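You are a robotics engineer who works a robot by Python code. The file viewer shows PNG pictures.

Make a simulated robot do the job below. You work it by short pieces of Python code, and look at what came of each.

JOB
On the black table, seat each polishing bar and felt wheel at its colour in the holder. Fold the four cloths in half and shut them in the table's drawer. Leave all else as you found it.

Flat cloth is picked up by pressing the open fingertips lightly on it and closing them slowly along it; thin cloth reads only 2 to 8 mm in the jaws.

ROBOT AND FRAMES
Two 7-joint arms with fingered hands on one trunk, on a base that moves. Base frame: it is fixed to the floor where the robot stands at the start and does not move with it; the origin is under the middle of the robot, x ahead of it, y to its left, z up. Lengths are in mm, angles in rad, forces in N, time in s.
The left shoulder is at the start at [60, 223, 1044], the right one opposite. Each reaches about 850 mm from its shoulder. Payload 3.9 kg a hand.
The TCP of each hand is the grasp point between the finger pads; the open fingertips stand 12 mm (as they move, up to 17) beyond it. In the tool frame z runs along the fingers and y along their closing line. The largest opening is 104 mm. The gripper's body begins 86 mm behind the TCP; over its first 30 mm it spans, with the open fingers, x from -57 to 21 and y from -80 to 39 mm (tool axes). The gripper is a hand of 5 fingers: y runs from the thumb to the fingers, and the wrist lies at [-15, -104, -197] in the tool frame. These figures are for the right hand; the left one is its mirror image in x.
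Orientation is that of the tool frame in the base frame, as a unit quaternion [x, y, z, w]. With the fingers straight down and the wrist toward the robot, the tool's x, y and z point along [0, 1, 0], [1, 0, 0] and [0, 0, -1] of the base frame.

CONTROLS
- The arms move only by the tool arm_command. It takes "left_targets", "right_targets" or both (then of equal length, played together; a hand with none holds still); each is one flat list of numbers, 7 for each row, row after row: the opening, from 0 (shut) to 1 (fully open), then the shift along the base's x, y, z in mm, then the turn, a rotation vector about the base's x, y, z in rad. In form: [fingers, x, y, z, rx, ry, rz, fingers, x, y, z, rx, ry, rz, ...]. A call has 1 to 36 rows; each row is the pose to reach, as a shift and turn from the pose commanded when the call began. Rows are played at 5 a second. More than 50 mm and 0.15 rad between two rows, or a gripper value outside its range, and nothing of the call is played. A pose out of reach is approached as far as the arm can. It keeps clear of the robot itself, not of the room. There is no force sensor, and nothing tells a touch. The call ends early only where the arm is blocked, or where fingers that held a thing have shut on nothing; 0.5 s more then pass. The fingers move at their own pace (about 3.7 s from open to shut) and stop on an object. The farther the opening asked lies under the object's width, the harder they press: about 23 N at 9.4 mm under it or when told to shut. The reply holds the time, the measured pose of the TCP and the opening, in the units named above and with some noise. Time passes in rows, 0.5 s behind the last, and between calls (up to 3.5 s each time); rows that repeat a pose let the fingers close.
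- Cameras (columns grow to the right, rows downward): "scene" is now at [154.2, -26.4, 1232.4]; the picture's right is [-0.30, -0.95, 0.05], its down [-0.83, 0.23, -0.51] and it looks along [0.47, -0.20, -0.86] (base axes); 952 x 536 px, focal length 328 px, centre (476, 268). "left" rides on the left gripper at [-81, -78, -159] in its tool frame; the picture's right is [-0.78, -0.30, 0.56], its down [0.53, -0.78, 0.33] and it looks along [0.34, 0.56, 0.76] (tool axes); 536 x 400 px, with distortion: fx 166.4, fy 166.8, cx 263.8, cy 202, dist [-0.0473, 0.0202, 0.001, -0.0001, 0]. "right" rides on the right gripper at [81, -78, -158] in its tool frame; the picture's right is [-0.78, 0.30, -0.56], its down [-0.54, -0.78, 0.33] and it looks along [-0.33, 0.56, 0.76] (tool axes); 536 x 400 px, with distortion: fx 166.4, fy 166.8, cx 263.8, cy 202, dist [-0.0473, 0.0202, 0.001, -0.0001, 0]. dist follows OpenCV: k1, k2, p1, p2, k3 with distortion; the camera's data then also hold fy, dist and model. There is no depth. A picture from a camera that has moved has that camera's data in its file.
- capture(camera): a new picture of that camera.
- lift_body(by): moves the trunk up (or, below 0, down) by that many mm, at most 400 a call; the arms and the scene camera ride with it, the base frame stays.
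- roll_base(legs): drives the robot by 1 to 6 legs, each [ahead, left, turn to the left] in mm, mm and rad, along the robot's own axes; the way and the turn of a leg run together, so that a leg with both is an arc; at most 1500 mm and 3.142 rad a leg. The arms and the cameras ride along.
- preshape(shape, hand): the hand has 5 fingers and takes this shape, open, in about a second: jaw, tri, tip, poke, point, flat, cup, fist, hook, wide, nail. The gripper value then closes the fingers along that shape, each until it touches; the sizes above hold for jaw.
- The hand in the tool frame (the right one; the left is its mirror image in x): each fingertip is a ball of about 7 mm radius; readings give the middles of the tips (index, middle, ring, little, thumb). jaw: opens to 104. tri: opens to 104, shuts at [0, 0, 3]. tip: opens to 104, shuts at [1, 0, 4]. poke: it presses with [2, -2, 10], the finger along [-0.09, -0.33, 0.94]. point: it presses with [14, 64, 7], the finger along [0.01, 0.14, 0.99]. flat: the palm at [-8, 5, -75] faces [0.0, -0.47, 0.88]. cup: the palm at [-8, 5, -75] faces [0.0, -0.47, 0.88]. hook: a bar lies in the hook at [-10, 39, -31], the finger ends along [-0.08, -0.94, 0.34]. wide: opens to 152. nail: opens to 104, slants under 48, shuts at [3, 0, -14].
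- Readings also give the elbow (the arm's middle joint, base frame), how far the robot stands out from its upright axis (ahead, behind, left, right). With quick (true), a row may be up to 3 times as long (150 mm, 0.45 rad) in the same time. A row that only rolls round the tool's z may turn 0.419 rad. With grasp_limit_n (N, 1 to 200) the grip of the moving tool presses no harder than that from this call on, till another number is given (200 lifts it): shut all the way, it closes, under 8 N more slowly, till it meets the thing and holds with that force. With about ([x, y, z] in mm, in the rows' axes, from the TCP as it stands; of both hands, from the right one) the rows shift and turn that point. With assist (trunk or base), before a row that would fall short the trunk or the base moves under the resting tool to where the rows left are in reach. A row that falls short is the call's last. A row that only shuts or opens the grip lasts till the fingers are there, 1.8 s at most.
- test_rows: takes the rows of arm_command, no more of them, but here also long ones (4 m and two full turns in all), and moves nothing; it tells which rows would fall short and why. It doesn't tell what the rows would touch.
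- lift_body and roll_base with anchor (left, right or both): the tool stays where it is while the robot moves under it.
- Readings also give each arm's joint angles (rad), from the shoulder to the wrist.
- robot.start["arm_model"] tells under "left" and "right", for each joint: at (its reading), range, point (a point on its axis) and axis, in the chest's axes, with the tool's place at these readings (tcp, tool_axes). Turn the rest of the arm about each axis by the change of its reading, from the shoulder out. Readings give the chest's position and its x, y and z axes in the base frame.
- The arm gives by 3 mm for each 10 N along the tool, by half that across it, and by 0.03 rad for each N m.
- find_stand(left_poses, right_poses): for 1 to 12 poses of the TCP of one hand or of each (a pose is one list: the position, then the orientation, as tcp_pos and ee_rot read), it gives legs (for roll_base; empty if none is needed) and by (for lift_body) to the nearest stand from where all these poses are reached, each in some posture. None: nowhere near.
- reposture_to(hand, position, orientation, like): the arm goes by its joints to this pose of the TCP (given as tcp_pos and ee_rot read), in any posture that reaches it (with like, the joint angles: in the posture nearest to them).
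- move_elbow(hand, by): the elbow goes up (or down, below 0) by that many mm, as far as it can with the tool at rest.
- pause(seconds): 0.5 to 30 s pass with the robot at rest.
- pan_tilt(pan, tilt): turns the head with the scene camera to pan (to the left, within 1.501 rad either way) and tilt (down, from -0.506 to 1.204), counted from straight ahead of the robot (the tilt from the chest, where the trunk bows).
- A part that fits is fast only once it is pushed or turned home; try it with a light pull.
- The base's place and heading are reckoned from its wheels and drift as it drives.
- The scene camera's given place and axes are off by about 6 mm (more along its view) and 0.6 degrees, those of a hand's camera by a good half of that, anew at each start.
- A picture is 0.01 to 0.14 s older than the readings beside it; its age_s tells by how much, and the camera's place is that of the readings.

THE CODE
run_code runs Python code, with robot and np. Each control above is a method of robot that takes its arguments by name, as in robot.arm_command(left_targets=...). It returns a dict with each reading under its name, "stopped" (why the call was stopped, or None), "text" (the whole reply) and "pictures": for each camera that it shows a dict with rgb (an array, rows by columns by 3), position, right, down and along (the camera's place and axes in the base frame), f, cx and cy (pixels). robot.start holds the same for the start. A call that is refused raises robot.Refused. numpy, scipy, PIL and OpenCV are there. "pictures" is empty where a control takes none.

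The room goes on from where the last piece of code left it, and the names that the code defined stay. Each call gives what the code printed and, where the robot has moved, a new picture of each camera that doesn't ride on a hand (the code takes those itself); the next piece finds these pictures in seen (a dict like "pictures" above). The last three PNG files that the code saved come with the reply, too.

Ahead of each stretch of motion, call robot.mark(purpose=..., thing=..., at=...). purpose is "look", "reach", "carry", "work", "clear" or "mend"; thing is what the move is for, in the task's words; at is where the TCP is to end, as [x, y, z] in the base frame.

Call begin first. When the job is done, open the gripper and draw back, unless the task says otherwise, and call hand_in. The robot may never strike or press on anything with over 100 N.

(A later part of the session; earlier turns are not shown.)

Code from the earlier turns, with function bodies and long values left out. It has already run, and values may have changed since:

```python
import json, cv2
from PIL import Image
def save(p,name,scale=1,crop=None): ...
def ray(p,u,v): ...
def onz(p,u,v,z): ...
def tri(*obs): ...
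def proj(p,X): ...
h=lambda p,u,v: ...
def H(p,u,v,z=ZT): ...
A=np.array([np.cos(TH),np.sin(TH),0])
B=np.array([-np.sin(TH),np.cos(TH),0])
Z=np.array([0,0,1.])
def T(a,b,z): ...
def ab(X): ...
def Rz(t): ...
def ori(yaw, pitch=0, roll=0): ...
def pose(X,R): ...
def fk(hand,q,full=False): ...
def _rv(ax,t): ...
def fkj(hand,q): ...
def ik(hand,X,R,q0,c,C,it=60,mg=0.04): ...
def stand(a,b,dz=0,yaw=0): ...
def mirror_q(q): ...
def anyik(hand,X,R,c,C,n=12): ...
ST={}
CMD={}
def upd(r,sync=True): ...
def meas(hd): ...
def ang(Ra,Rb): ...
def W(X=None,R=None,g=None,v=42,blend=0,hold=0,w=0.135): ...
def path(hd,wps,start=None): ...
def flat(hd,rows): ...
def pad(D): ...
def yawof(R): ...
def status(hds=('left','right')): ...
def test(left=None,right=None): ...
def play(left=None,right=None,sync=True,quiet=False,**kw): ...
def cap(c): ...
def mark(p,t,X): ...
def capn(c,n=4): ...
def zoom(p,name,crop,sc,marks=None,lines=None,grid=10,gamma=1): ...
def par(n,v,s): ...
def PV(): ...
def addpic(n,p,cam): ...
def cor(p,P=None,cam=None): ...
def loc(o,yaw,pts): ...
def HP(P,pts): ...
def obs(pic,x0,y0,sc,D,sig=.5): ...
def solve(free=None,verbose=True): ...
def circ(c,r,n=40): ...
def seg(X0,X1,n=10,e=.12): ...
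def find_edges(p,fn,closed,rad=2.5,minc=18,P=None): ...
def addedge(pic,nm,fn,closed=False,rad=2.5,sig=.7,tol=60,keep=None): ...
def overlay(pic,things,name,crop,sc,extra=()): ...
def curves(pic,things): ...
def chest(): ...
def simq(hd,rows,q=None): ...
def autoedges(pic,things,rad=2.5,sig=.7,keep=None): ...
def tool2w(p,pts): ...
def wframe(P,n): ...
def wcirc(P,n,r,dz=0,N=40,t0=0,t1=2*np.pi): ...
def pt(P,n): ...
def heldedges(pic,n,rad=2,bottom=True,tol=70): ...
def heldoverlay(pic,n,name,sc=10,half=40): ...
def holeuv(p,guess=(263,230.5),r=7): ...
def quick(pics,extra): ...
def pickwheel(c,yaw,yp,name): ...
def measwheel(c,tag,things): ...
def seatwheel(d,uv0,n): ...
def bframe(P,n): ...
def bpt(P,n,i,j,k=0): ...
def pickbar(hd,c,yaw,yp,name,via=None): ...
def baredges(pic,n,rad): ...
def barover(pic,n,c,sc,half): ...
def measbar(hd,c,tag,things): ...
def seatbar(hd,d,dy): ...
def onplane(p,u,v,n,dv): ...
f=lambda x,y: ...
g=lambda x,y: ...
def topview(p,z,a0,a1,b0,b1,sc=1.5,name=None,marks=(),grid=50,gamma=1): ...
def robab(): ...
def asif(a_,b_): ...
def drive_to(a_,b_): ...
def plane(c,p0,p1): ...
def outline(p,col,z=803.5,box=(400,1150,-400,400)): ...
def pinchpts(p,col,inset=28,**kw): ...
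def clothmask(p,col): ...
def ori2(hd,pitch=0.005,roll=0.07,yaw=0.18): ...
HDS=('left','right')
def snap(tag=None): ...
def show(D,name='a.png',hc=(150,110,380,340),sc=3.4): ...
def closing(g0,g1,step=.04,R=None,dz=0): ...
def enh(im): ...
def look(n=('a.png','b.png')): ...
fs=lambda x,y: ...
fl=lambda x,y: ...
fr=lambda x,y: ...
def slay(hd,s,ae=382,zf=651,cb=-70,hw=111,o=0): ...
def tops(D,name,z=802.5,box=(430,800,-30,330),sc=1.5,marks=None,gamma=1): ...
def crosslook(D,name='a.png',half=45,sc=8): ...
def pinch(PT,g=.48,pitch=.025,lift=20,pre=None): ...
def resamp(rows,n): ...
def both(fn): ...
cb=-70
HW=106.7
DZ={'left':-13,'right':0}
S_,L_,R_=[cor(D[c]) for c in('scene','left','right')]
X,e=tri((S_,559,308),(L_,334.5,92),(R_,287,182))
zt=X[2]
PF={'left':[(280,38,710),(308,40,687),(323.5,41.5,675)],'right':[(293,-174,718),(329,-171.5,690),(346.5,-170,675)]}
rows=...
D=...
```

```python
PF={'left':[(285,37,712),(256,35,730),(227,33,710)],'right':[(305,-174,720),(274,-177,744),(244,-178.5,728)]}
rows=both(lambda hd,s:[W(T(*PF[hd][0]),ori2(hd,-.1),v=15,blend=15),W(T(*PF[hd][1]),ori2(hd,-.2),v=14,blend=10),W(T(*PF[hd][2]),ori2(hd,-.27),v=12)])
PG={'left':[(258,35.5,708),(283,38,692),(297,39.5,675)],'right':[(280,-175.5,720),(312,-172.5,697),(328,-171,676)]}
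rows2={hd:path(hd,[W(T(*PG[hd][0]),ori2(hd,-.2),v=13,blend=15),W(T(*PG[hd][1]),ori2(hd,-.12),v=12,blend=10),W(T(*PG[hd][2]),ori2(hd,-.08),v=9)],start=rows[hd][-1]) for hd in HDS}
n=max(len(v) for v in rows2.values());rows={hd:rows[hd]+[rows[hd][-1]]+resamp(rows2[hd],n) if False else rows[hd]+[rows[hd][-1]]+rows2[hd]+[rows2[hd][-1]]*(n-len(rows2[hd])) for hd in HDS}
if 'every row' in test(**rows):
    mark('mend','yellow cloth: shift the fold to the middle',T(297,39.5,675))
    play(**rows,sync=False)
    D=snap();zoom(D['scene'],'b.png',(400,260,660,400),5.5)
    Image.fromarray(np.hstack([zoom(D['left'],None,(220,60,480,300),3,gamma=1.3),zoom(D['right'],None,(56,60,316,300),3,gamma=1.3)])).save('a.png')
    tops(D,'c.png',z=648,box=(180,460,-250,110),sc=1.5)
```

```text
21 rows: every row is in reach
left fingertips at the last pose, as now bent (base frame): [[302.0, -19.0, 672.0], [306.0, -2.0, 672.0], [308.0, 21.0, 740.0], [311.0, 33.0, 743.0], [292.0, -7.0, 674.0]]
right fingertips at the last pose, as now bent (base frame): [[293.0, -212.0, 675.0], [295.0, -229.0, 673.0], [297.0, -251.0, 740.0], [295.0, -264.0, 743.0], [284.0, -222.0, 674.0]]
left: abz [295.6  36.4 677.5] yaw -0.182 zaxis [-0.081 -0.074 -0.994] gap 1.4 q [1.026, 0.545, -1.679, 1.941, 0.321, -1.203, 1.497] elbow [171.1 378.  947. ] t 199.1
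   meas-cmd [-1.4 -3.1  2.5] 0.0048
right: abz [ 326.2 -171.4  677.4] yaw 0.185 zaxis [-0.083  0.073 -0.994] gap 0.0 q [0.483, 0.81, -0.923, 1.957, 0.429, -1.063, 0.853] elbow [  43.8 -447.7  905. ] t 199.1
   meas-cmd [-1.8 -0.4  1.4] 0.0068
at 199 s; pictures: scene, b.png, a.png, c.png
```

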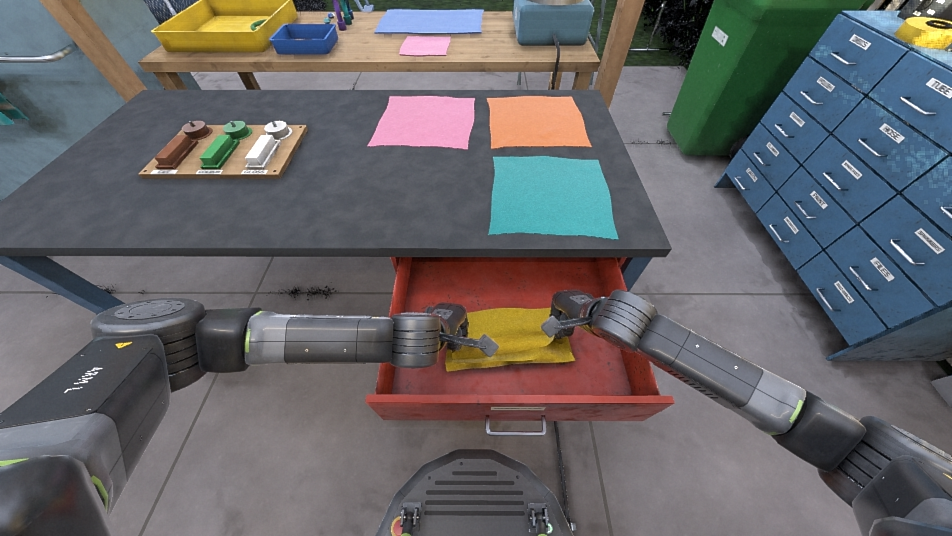

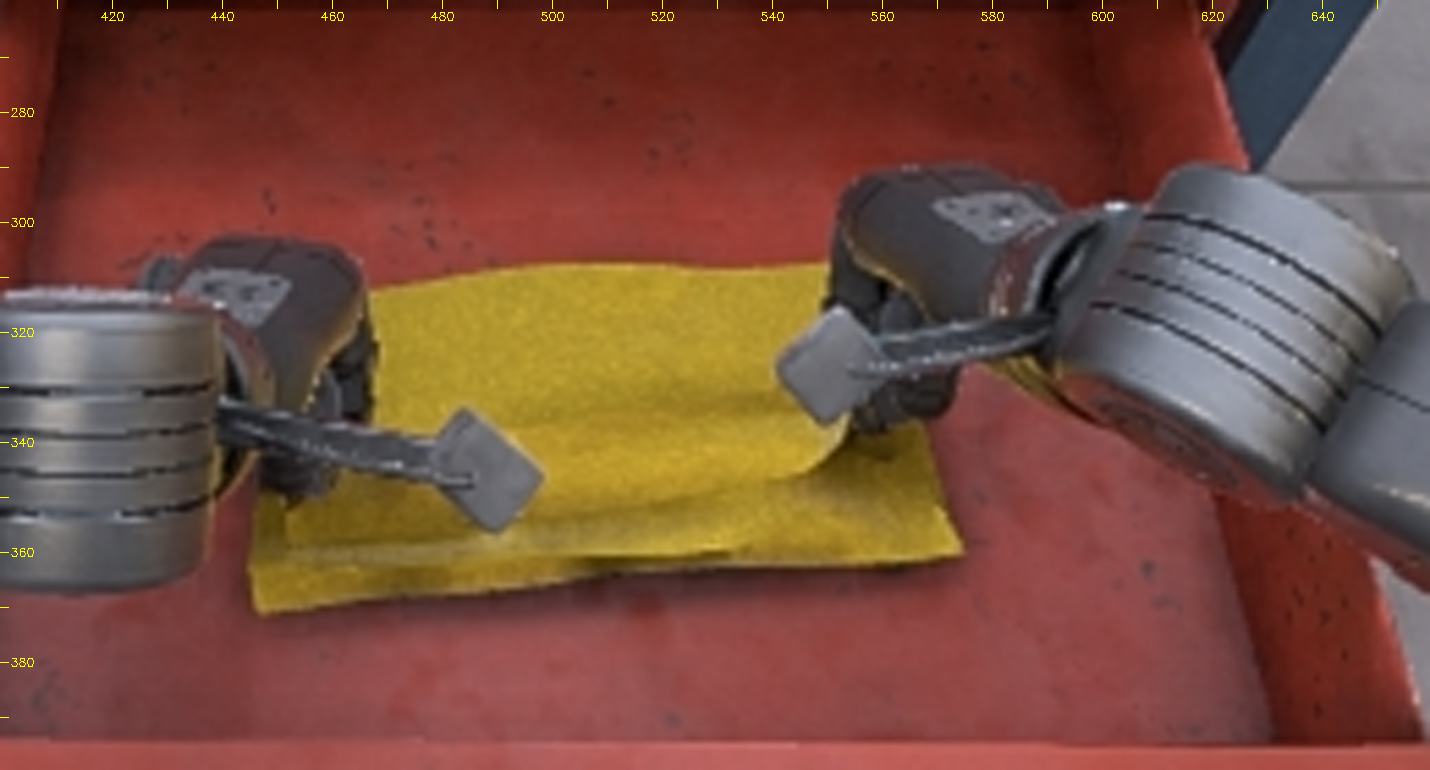

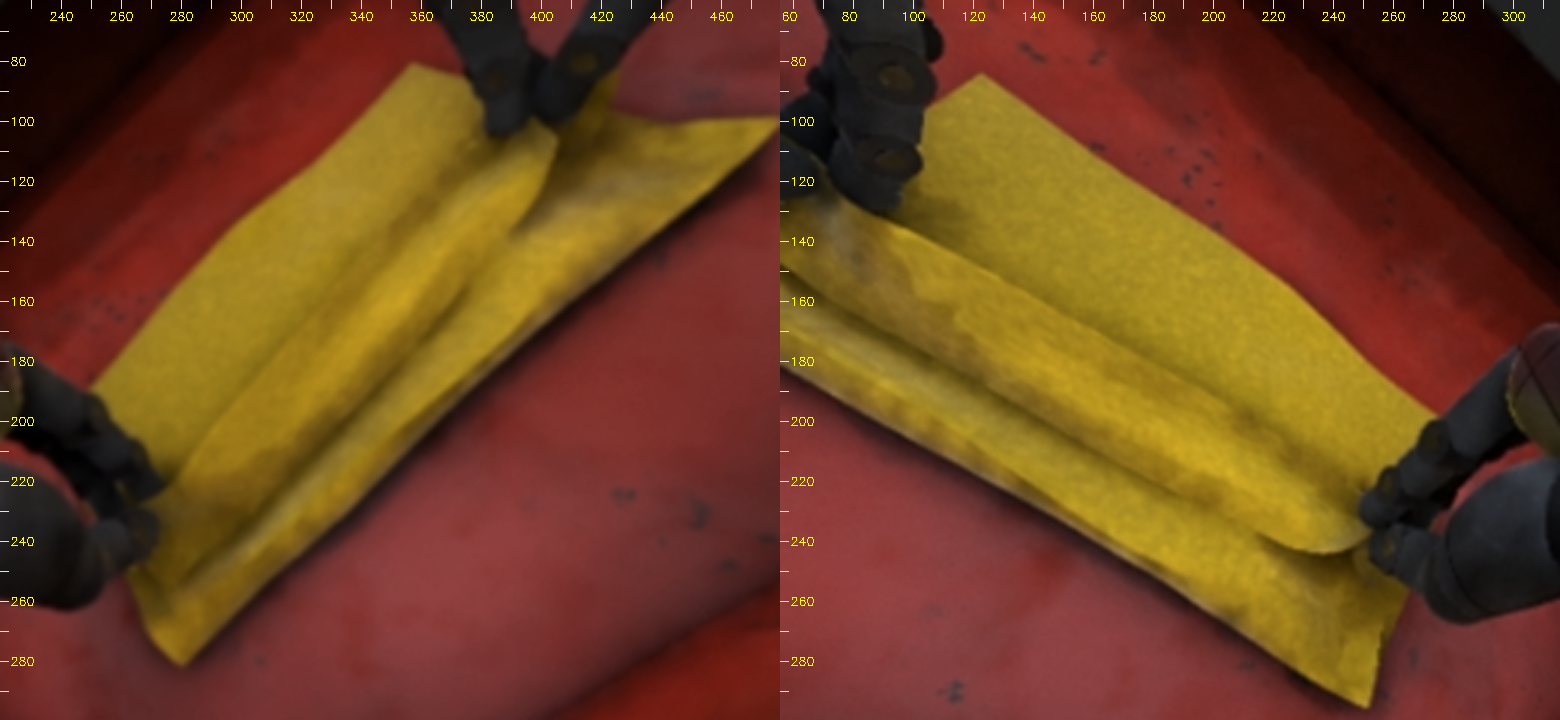

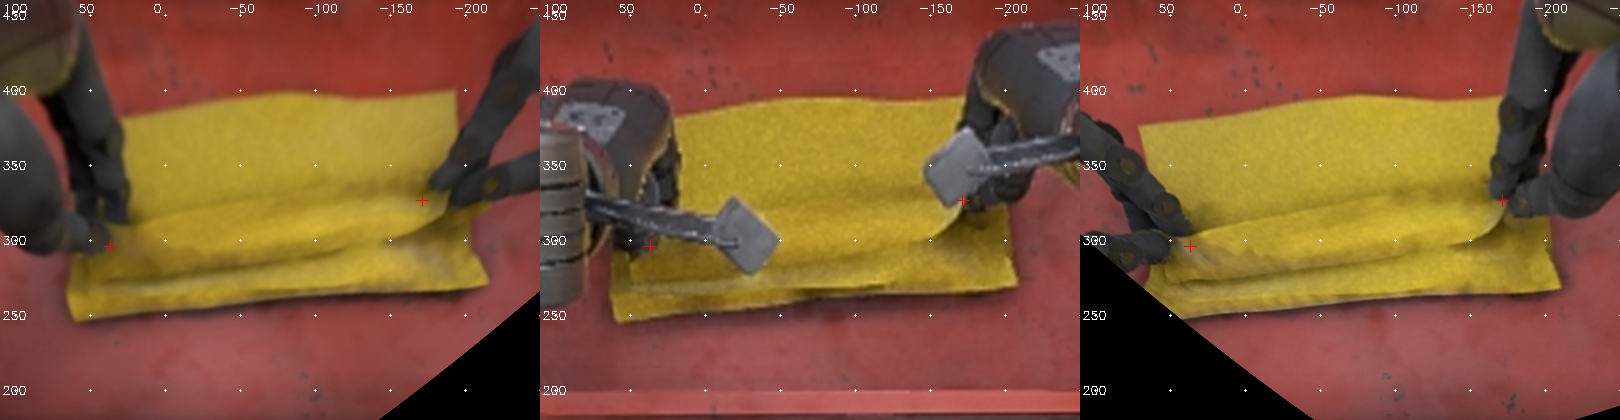

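```python
P0={hd:ab(CMD[hd][0]) for hd in HDS}
def rel(hd,s):
    a_,b_,z_=P0[hd]
    return [W(T(a_+11,b_+1,z_-1),None,.22,v=2.8),W(T(a_+45,b_+4,z_+1),ori2(hd,.02),.3,v=10,blend=10),W(T(a_+48,b_+4,z_+75),ori2(hd,.05),.3,v=20)]
rows=both(rel)
if 'every row' in test(**rows):
    mark('clear','yellow cloth',T(345,43,750))
    play(**rows,sync=False)
    D=snap();zoom(D['scene'],'b.png',(400,260,660,400),5.5)
    Image.fromarray(np.hstack([zoom(D['left'],None,(220,100,480,340),3,gamma=1.3),zoom(D['right'],None,(56,100,316,340),3,gamma=1.3)])).save('a.png')
    tops(D,'c.png',z=648,box=(180,460,-250,110),sc=1.5)
```

```text
11 rows: every row is in reach
left fingertips at the last pose, as now bent (base frame): [[350.0, -23.0, 748.0], [354.0, -5.0, 748.0], [348.0, 18.0, 815.0], [351.0, 30.0, 818.0], [341.0, -11.0, 749.0]]
right fingertips at the last pose, as now bent (base frame): [[341.0, -216.0, 750.0], [343.0, -232.0, 748.0], [336.0, -254.0, 815.0], [335.0, -266.0, 818.0], [332.0, -226.0, 747.0]]
left: abz [344.3  42.9 750.9] yaw -0.183 zaxis [ 0.05  -0.068 -0.996] gap 30.6 q [1.159, 0.574, -1.625, 2.014, 0.356, -1.264, 1.457] elbow [187.9 386.9 983. ] t 202.5
   meas-cmd [-0.7 -0.6  0.9] 0.0032
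right: abz [ 375.  -167.   751.1] yaw 0.182 zaxis [ 0.048  0.071 -0.996] gap 30.2 q [0.607, 0.801, -0.876, 2.014, 0.445, -1.136, 0.84] elbow [  70.7 -445.4  919. ] t 202.5
   meas-cmd [-1.   0.   0.1] 0.0031
at 202 s; pictures: scene, b.png, a.png, c.png
```

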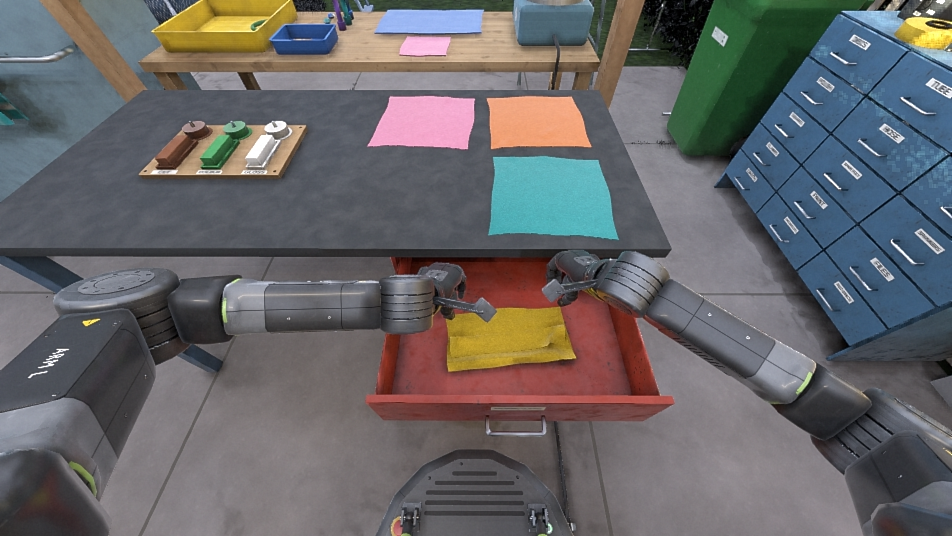

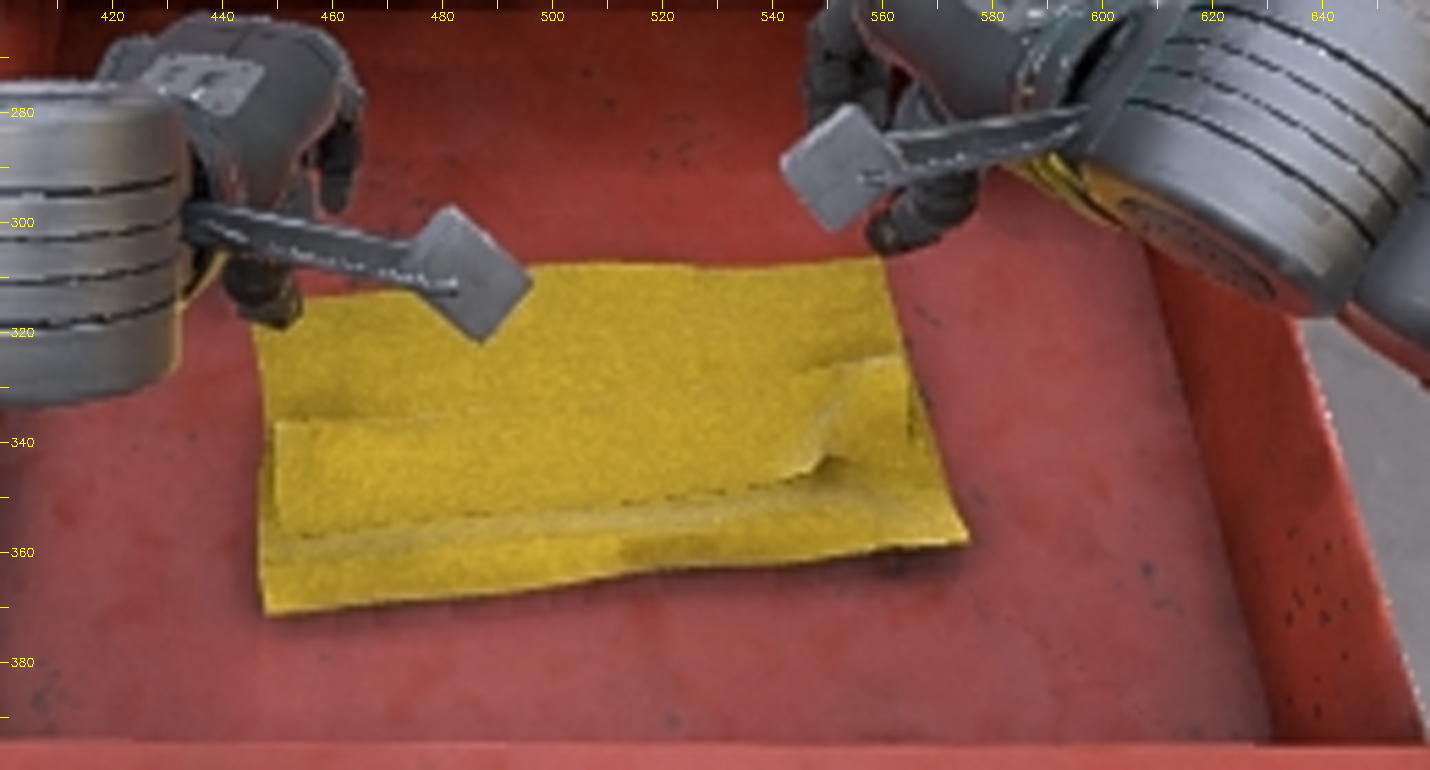

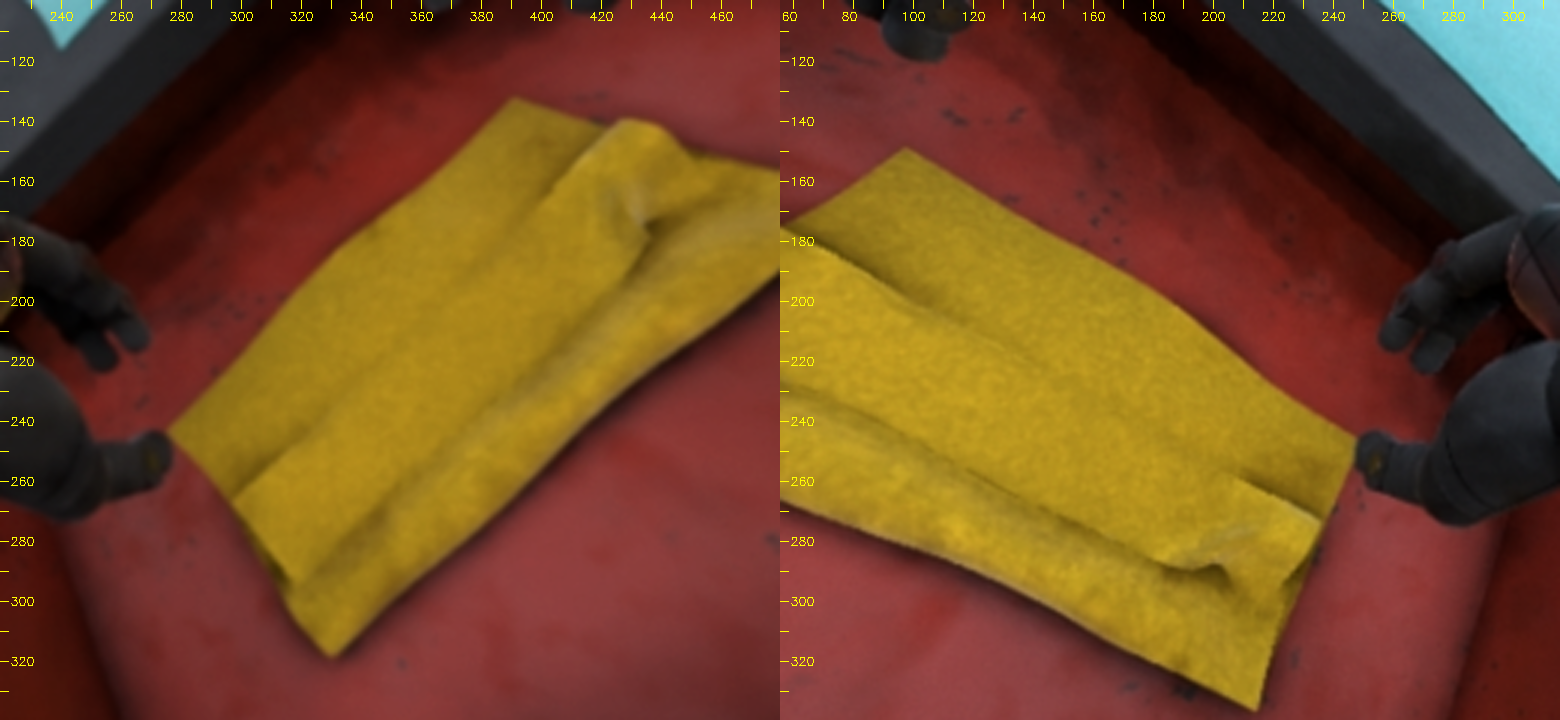

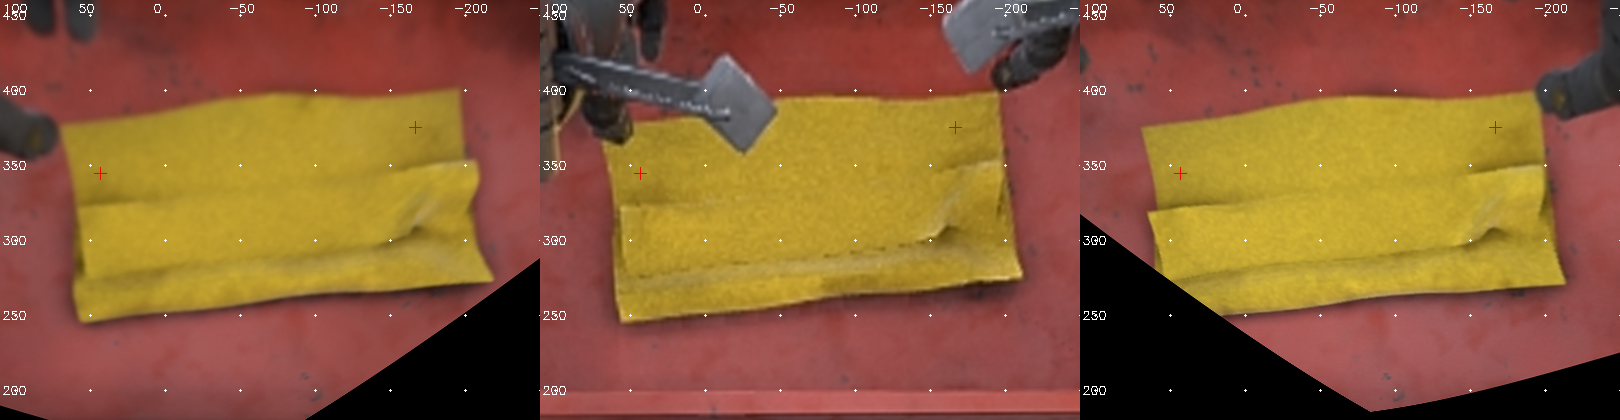

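```python
D={c:capn(c) for c in('scene','left','right')}
for c in D:D[c]['cam']=c
Image.fromarray(np.hstack([zoom(D['left'],None,(270,235,370,335),8,gamma=1.2),zoom(D['right'],None,(20,135,120,285),16/3,gamma=1.2)[:800]])).save('a.png')
Image.fromarray(np.hstack([zoom(D['left'],None,(380,115,520,215),8*5/7,gamma=1.2)[:571],zoom(D['right'],None,(160,240,260,340),40/7,gamma=1.2)[:571]])).save('b.png')
Image.fromarray(np.hstack([zoom(D['scene'],None,(435,300,495,380),11,gamma=1.2),zoom(D['scene'],None,(525,300,585,380),11,gamma=1.2)])).save('c.png')
for hd in HDS:
    X,R=meas(hd);print(hd,((np.array(ST[hd+'_fingertips'])-X)@R).round(1).tolist(),ST[hd+'_finger_gap'])
```

```text
left [[-43.7, -392.4, 727.0], [-37.7, -376.0, 727.9], [-56.3, -353.3, 790.2], [-53.5, -343.7, 797.7], [-84.4, -368.5, 732.5]] 30.6
right [[210.1, -373.2, 740.2], [210.2, -391.7, 739.1], [177.3, -411.5, 795.8], [175.7, -424.0, 801.2], [163.1, -383.7, 737.9]] 30.2
at 202 s; pictures: a.png, b.png, c.png
```

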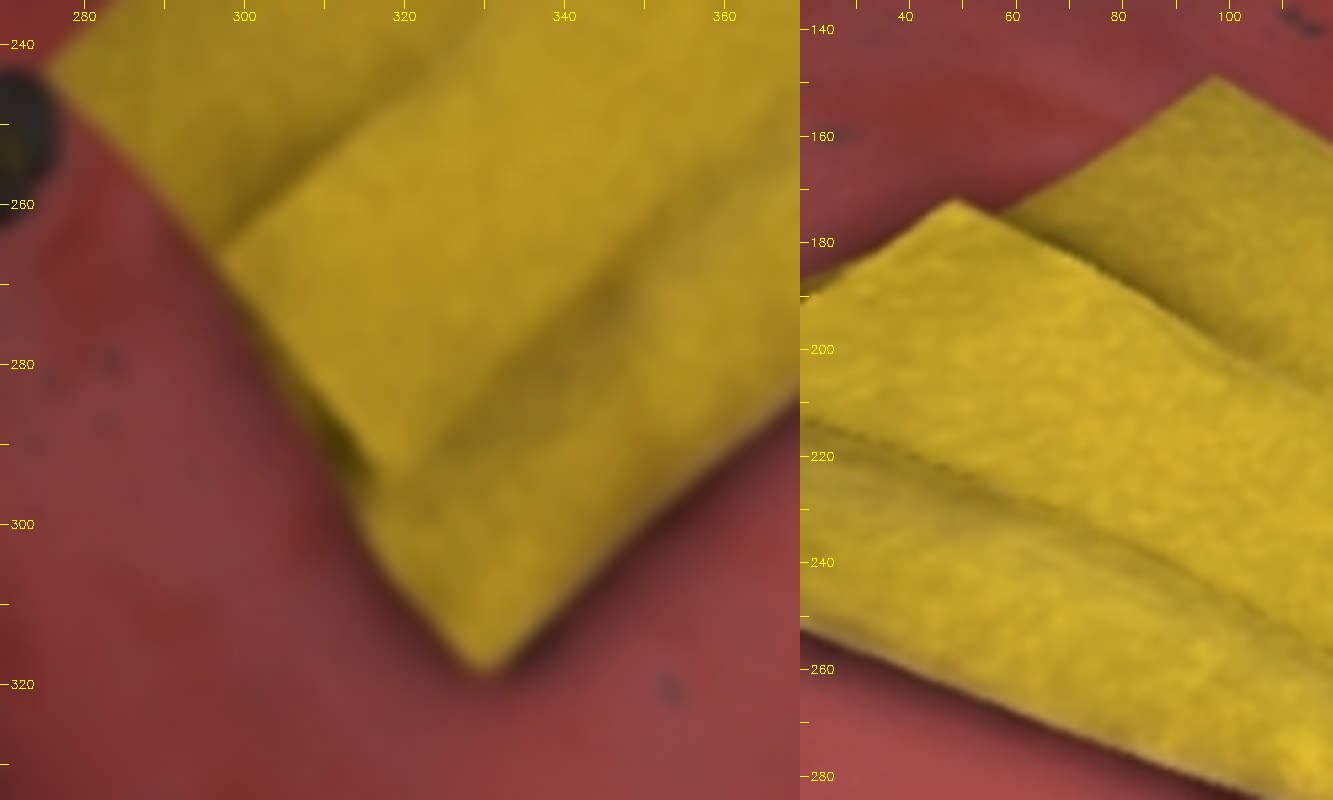

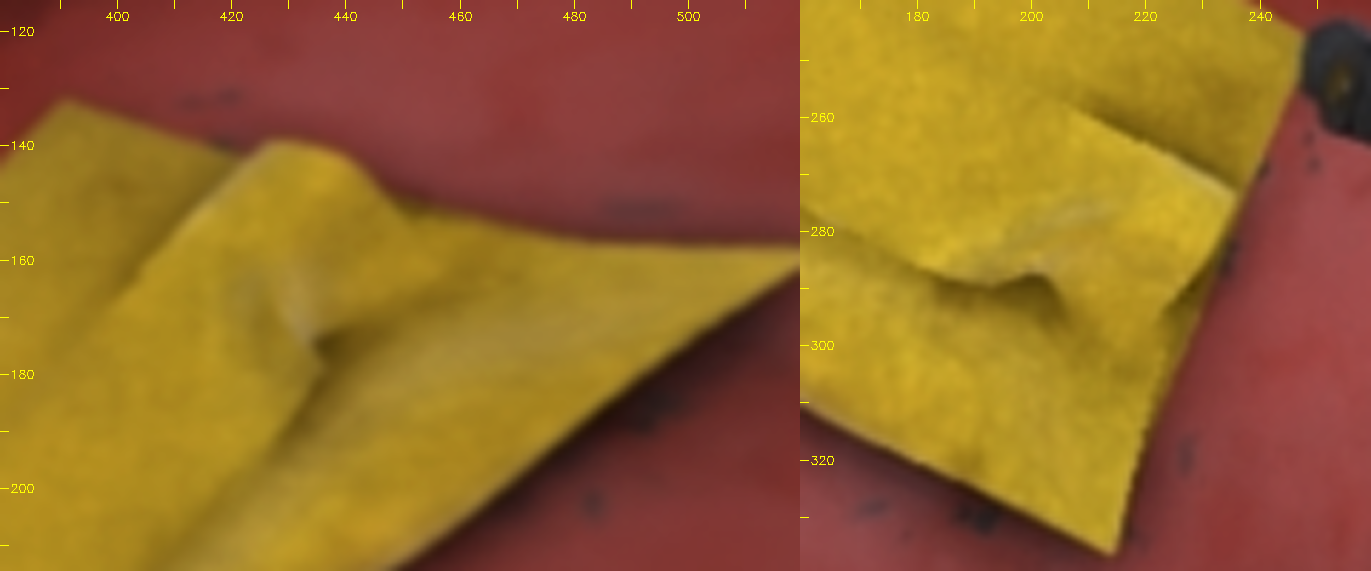

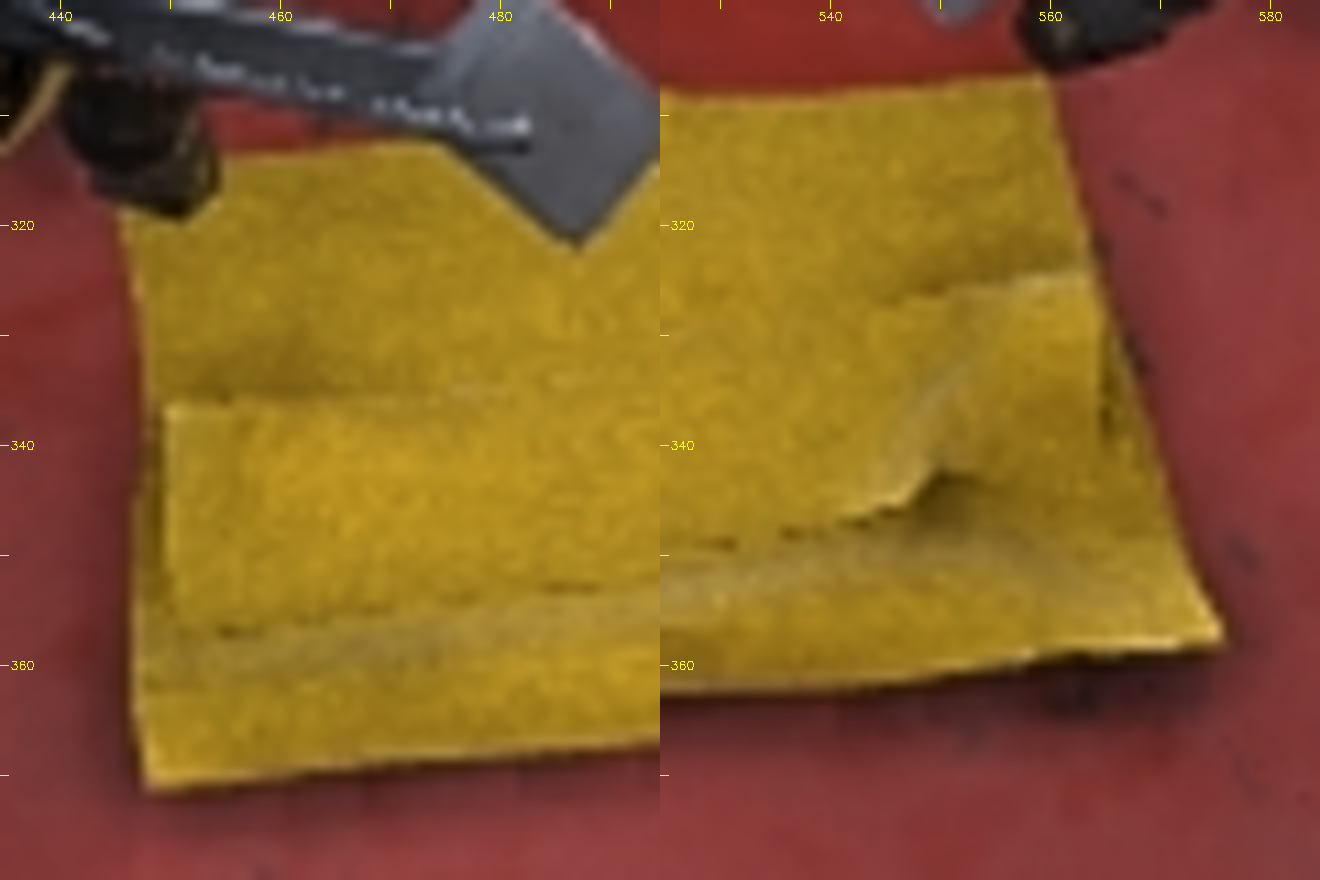

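```python
S_,L_,R_=[cor(D[c]) for c in('scene','left','right')]
for nm,o in dict(foldL=[(S_,447.7,371.3),(L_,330,319.5)],creaseL=[(S_,449.5,336.3),(L_,297,266.5),(R_,48.5,171.5)],flapL=[(S_,451,357),(L_,318,296)],kinkL=[(S_,446.6,362),(L_,315,303)],
 tailL=[(L_,275,243),(R_,97.5,148.7)],tailR=[(S_,560,306.5),(L_,391,132),(R_,248,245.5)],foldR=[(S_,576,357.7),(L_,524,158),(R_,214.7,336.7)],creaseR=[(S_,563.7,324.2),(L_,427,139),(R_,235.7,273.5)],r1R=[(S_,565,329),(L_,440,141.5),(R_,231,283)],arch=[(S_,550,342.3),(L_,434,174),(R_,202,287.5)],archL=[(S_,546.5,345.5),(L_,436,178.5),(R_,193,290)]).items():
    X,e=tri(*o);print(nm,ab(X),e)
for hd in HDS:print(hd,ST[hd+'_fingertips'])
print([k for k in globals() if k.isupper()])
```

```text
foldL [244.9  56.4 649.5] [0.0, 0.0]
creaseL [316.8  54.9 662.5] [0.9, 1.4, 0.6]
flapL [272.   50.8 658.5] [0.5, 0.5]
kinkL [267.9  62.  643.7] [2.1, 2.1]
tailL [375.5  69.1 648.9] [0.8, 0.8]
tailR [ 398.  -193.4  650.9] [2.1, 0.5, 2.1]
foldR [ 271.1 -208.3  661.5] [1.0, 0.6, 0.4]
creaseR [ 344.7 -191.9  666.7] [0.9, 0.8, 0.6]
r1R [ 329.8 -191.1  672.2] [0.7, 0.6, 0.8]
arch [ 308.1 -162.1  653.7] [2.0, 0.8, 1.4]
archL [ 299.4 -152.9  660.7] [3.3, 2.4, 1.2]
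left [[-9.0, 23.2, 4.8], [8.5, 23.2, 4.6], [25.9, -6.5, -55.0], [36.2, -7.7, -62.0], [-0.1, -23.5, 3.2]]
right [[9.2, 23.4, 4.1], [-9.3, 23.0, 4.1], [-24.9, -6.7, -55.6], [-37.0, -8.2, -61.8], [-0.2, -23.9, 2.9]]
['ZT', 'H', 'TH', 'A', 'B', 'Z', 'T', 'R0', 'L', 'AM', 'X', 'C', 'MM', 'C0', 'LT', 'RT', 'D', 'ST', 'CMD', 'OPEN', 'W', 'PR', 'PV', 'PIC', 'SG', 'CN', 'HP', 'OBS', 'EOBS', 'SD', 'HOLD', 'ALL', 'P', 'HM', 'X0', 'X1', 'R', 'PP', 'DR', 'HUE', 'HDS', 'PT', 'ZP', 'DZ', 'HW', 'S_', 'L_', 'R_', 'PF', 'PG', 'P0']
at 202 s; pictures: none, as the robot has not moved
```

```python
def tv(p,z,box,sc=1.5):
    a0,a1,b0,b1=box
    aa,bb=np.meshgrid(np.arange(a1,a0,-1/sc),np.arange(b1,b0,-1/sc),indexing='ij')
    X=aa.reshape(-1,1)*A+bb.reshape(-1,1)*B+z*Z
    uv=proj(p,X).reshape(*aa.shape,2).astype(np.float32)
    return cv2.remap(p['rgb'],uv[...,0],uv[...,1],cv2.INTER_CUBIC,borderValue=0)
def hp(im):
    g=im[...,0].astype(np.float32);return cv2.GaussianBlur(g,(0,0),1.2)-cv2.GaussianBlur(g,(0,0),6)
def ncc(x,y):
    x=x-x.mean();y=y-y.mean();return float((x*y).sum()/np.sqrt((x*x).sum()*(y*y).sum()))
for box in[(405,470,-40,30),(410,480,-160,-70),(180,240,-140,20)]:
    for pr in[(L_,R_),(L_,S_),(R_,S_)]:
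        sc_=[(ncc(hp(tv(pr[0],z,box)),hp(tv(pr[1],z,box))),z) for z in np.arange(636,662,1.)]
        print(box,pr[0]['cam'],pr[1]['cam'],max(sc_))
print(ab(L_['position']),ab(R_['position']),ab(S_['position']))
```

```text
(405, 470, -40, 30) left right (0.7712894082069397, np.float64(646.0))
(405, 470, -40, 30) left scene (0.1841631829738617, np.float64(646.0))
(405, 470, -40, 30) right scene (0.19917529821395874, np.float64(643.0))
(410, 480, -160, -70) left right (0.5629823803901672, np.float64(645.0))
(410, 480, -160, -70) left scene (0.49255499243736267, np.float64(644.0))
(410, 480, -160, -70) right scene (0.5915864109992981, np.float64(642.0))
(180, 240, -140, 20) left right (0.10096088796854019, np.float64(636.0))
(180, 240, -140, 20) left scene (0.17354716360569, np.float64(660.0))
(180, 240, -140, 20) right scene (0.14534267783164978, np.float64(641.0))
[243.7 -11.7 908.4] [ 275.6 -114.4  909.2] [  16.7   -4.8 1316.4]
at 202 s; pictures: none, as the robot has not moved
```

```python
def ftcp(hd,a_,b_,zb,R,off=(0,14,4.3)):
    return T(a_,b_,zb+7)-R@np.array(off,float)
F0={'left':(283,25),'right':(311,-172)}
rows=both(lambda hd,s:[W(ftcp(hd,*F0[hd],680,ori2(hd,-.25)),ori2(hd,-.25),.125,v=22,blend=12),W(ftcp(hd,*F0[hd],659,ori2(hd,-.25)),v=10,blend=3),W(ftcp(hd,*F0[hd],651.5,ori2(hd,-.25)),v=4)])
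if 'every row' in test(**rows):
    mark('mend','yellow cloth: stroke the flap open',rows['left'][-1][0])
    play(**rows,sync=False)
    for hd in HDS:
        X,R=meas(hd);f=np.array(ST[hd+'_fingertips'])[[0,1,4]];print(hd,f.tolist(),[ab(X+R@q).tolist() for q in f])
    D=snap()
    Image.fromarray(np.hstack([zoom(D['left'],None,(220,60,480,300),3,gamma=1.3),zoom(D['right'],None,(56,60,316,300),3,gamma=1.3)])).save('a.png')
    crosslook(D,'b.png',sc=7)
```

```text
9 rows: every row is in reach
left fingertips at the last pose, as now bent (base frame): [[288.0, -32.0, 659.0], [294.0, -15.0, 657.0], [286.0, 12.0, 719.0], [291.0, 24.0, 724.0], [249.0, -8.0, 669.0]]
right fingertips at the last pose, as now bent (base frame): [[288.0, -210.0, 658.0], [288.0, -228.0, 656.0], [272.0, -251.0, 719.0], [273.0, -264.0, 724.0], [242.0, -220.0, 669.0]]
left: abz [269.3  27.  666.8] yaw -0.187 zaxis [-0.243 -0.067 -0.968] gap 11.2 q [1.031, 0.508, -1.665, 1.904, 0.515, -1.21, 1.447] elbow [175.8 367.6 945. ] t 204.6
   meas-cmd [-1.3 -0.8  0.9] 0.0055
right: abz [ 297.3 -174.5  666. ] yaw 0.186 zaxis [-0.241  0.075 -0.968] gap 13.0 q [0.497, 0.813, -0.929, 1.941, 0.588, -1.145, 0.81] elbow [  46.9 -448.2  908. ] t 204.6
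   meas-cmd [-1.3  0.3  0.1] 0.0075
left [[-9.0, 12.8, 3.9], [8.8, 12.7, 3.6], [-0.5, -13.9, 2.6]] [[279.2, 15.6, 661.1], [282.0, 33.1, 659.5], [255.3, 28.8, 667.5]]
right [[8.6, 13.1, 4.1], [-9.8, 13.1, 4.4], [0.0, -15.6, 3.0]] [[307.5, -163.4, 660.1], [310.4, -181.5, 657.7], [281.7, -177.1, 666.6]]
at 205 s; pictures: scene, a.png, b.png
```

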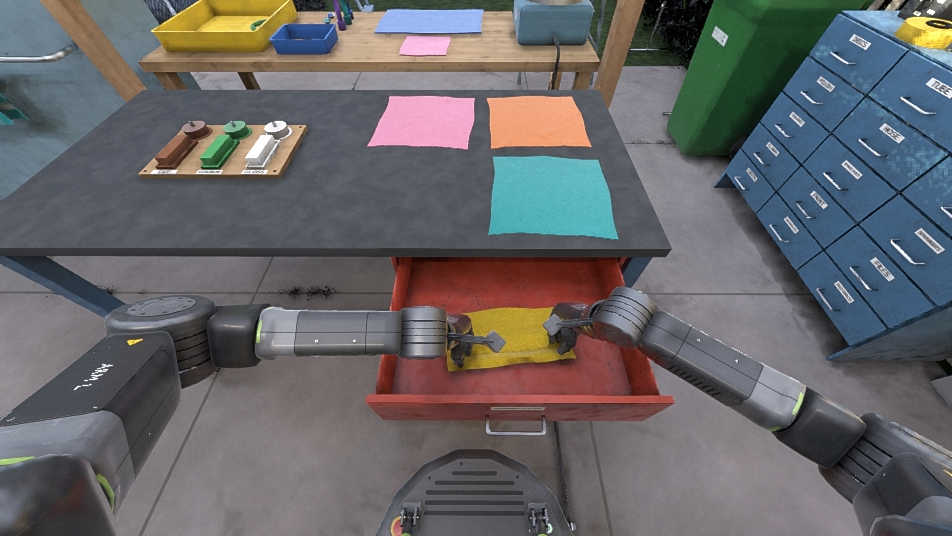

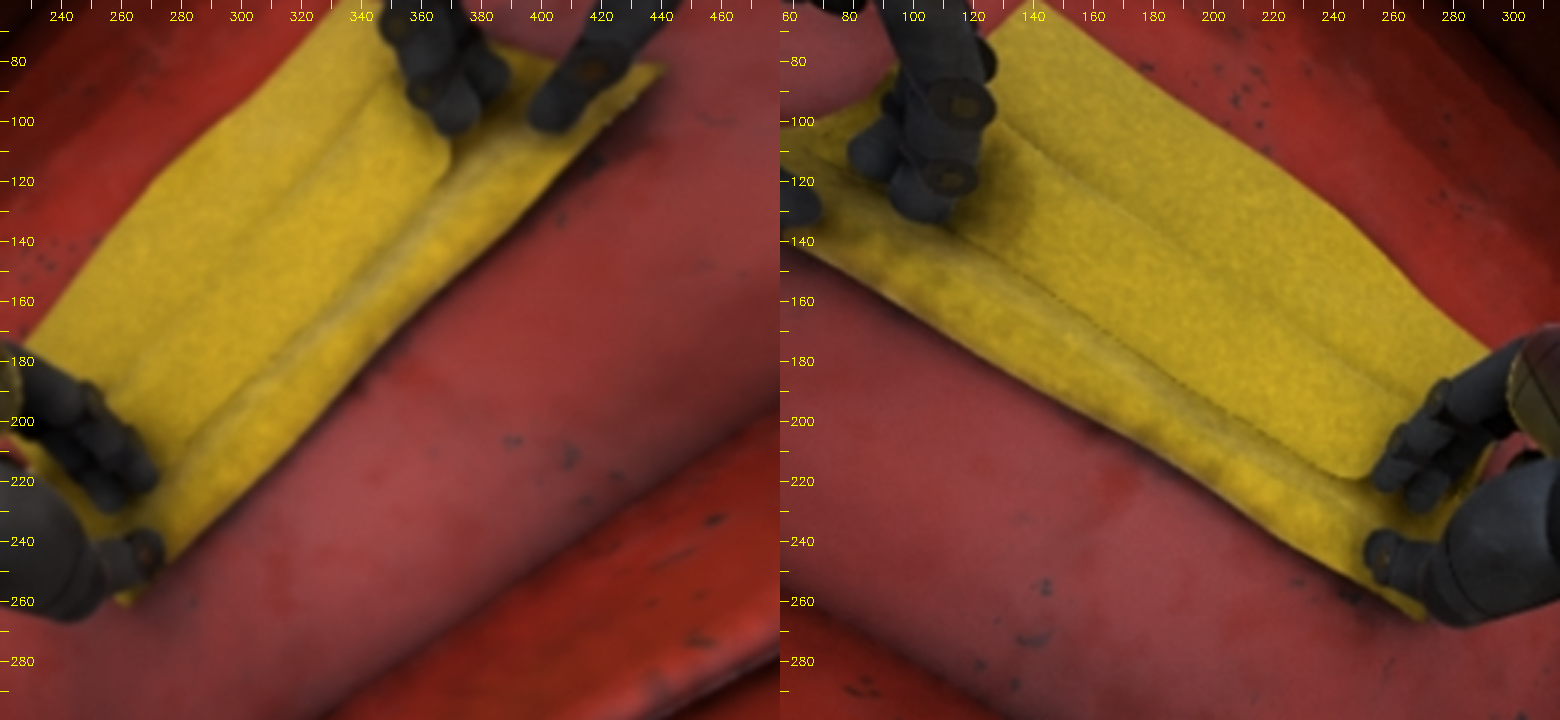

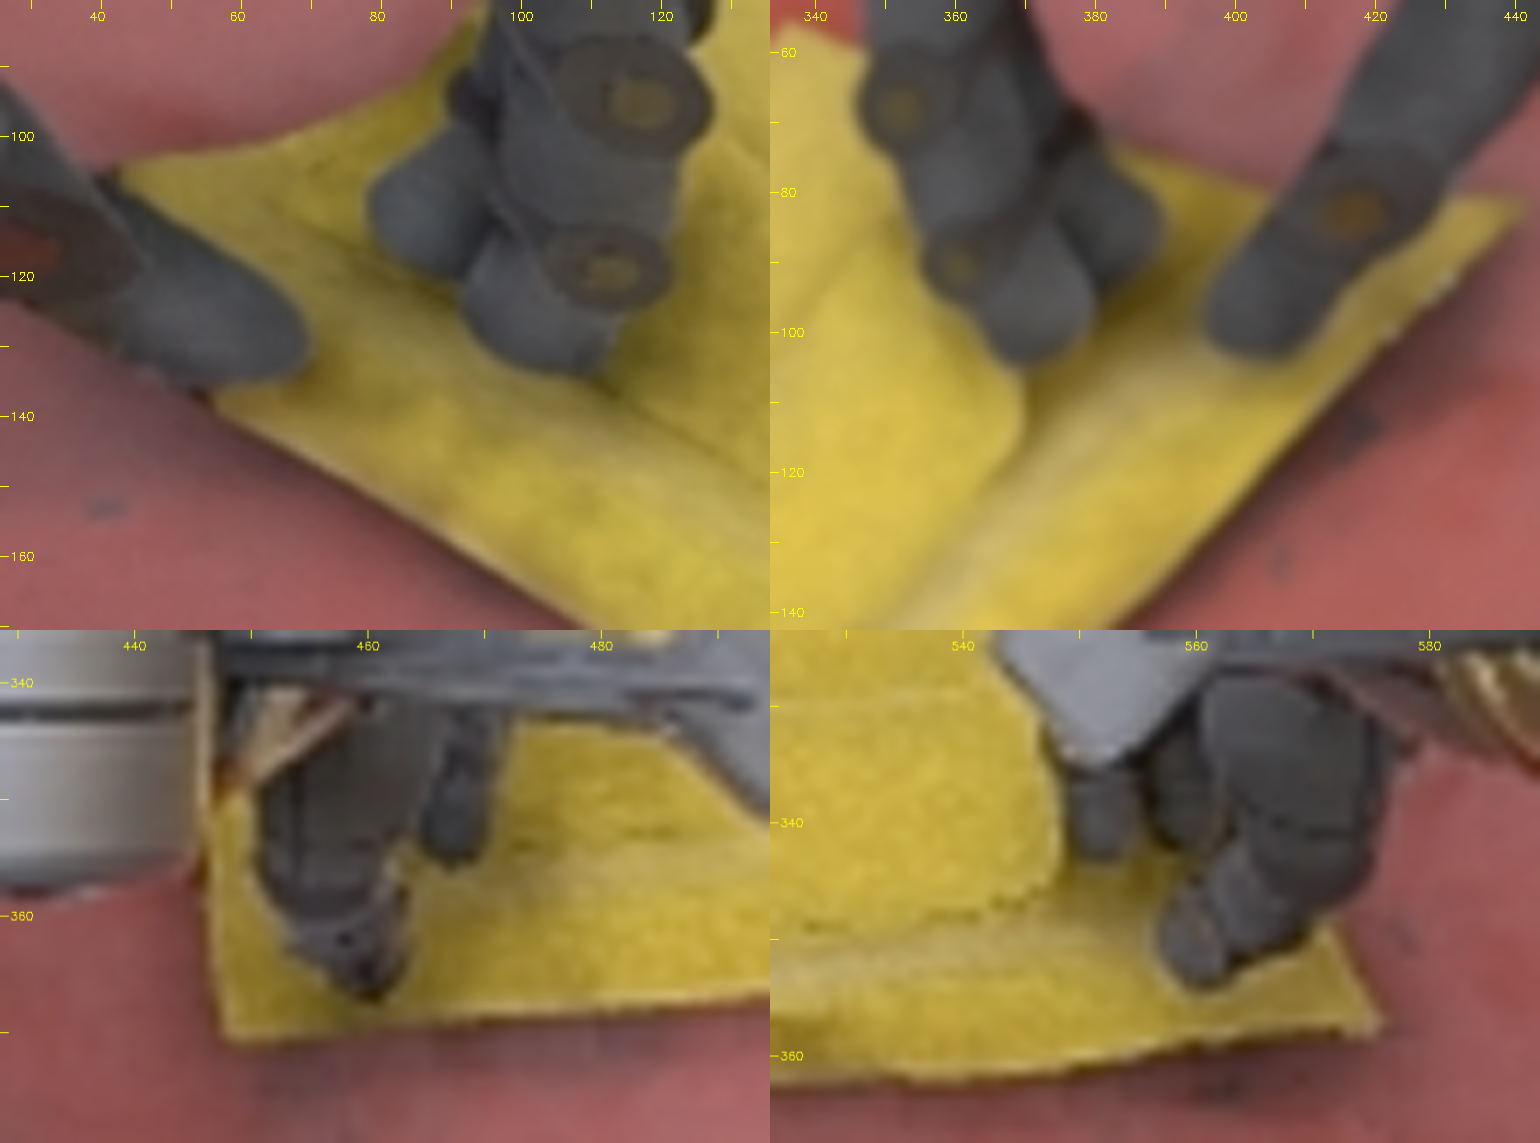

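```python
ZB={'left':650.7,'right':650.0}
def fp(hd,d,zb,p=-.25):return ftcp(hd,F0[hd][0]+d,F0[hd][1]+.085*d,zb,ori2(hd,p))
rows=both(lambda hd,s:[W(fp(hd,3,ZB[hd]),v=4,blend=1),W(fp(hd,32,ZB[hd]),v=7)])
play(**rows,sync=False)
for hd in HDS:
    X,R=meas(hd);f=np.array(ST[hd+'_fingertips'])[[0,1,4]];print(hd,f.tolist(),[ab(X+R@q).tolist() for q in f])
D=snap()
Image.fromarray(np.hstack([zoom(D['left'],None,(220,60,480,300),3,gamma=1.3),zoom(D['right'],None,(56,60,316,300),3,gamma=1.3)])).save('a.png')
crosslook(D,'b.png',sc=7)
```

```text
left: abz [302.3  29.8 666.1] yaw -0.187 zaxis [-0.243 -0.067 -0.968] gap 11.2 q [1.073, 0.494, -1.656, 1.806, 0.585, -1.145, 1.382] elbow [184.6 363.  954. ] t 206.0
   meas-cmd [-0.4 -0.8  1. ] 0.0055
right: abz [ 330.2 -172.2  664.7] yaw 0.186 zaxis [-0.24   0.074 -0.968] gap 13.0 q [0.562, 0.754, -0.927, 1.829, 0.63, -1.141, 0.747] elbow [  65.9 -434.   904. ] t 206.0
   meas-cmd [-0.5 -0.1  0.3] 0.0082
left [[-9.0, 12.8, 3.9], [8.8, 12.7, 3.6], [-0.5, -13.9, 2.6]] [[312.2, 18.3, 660.4], [315.0, 35.9, 658.8], [288.3, 31.6, 666.8]]
right [[8.6, 13.1, 4.1], [-9.8, 13.1, 4.4], [0.0, -15.6, 3.0]] [[340.4, -161.1, 658.8], [343.2, -179.1, 656.4], [314.5, -174.8, 665.3]]
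at 206 s; pictures: scene, a.png, b.png
```

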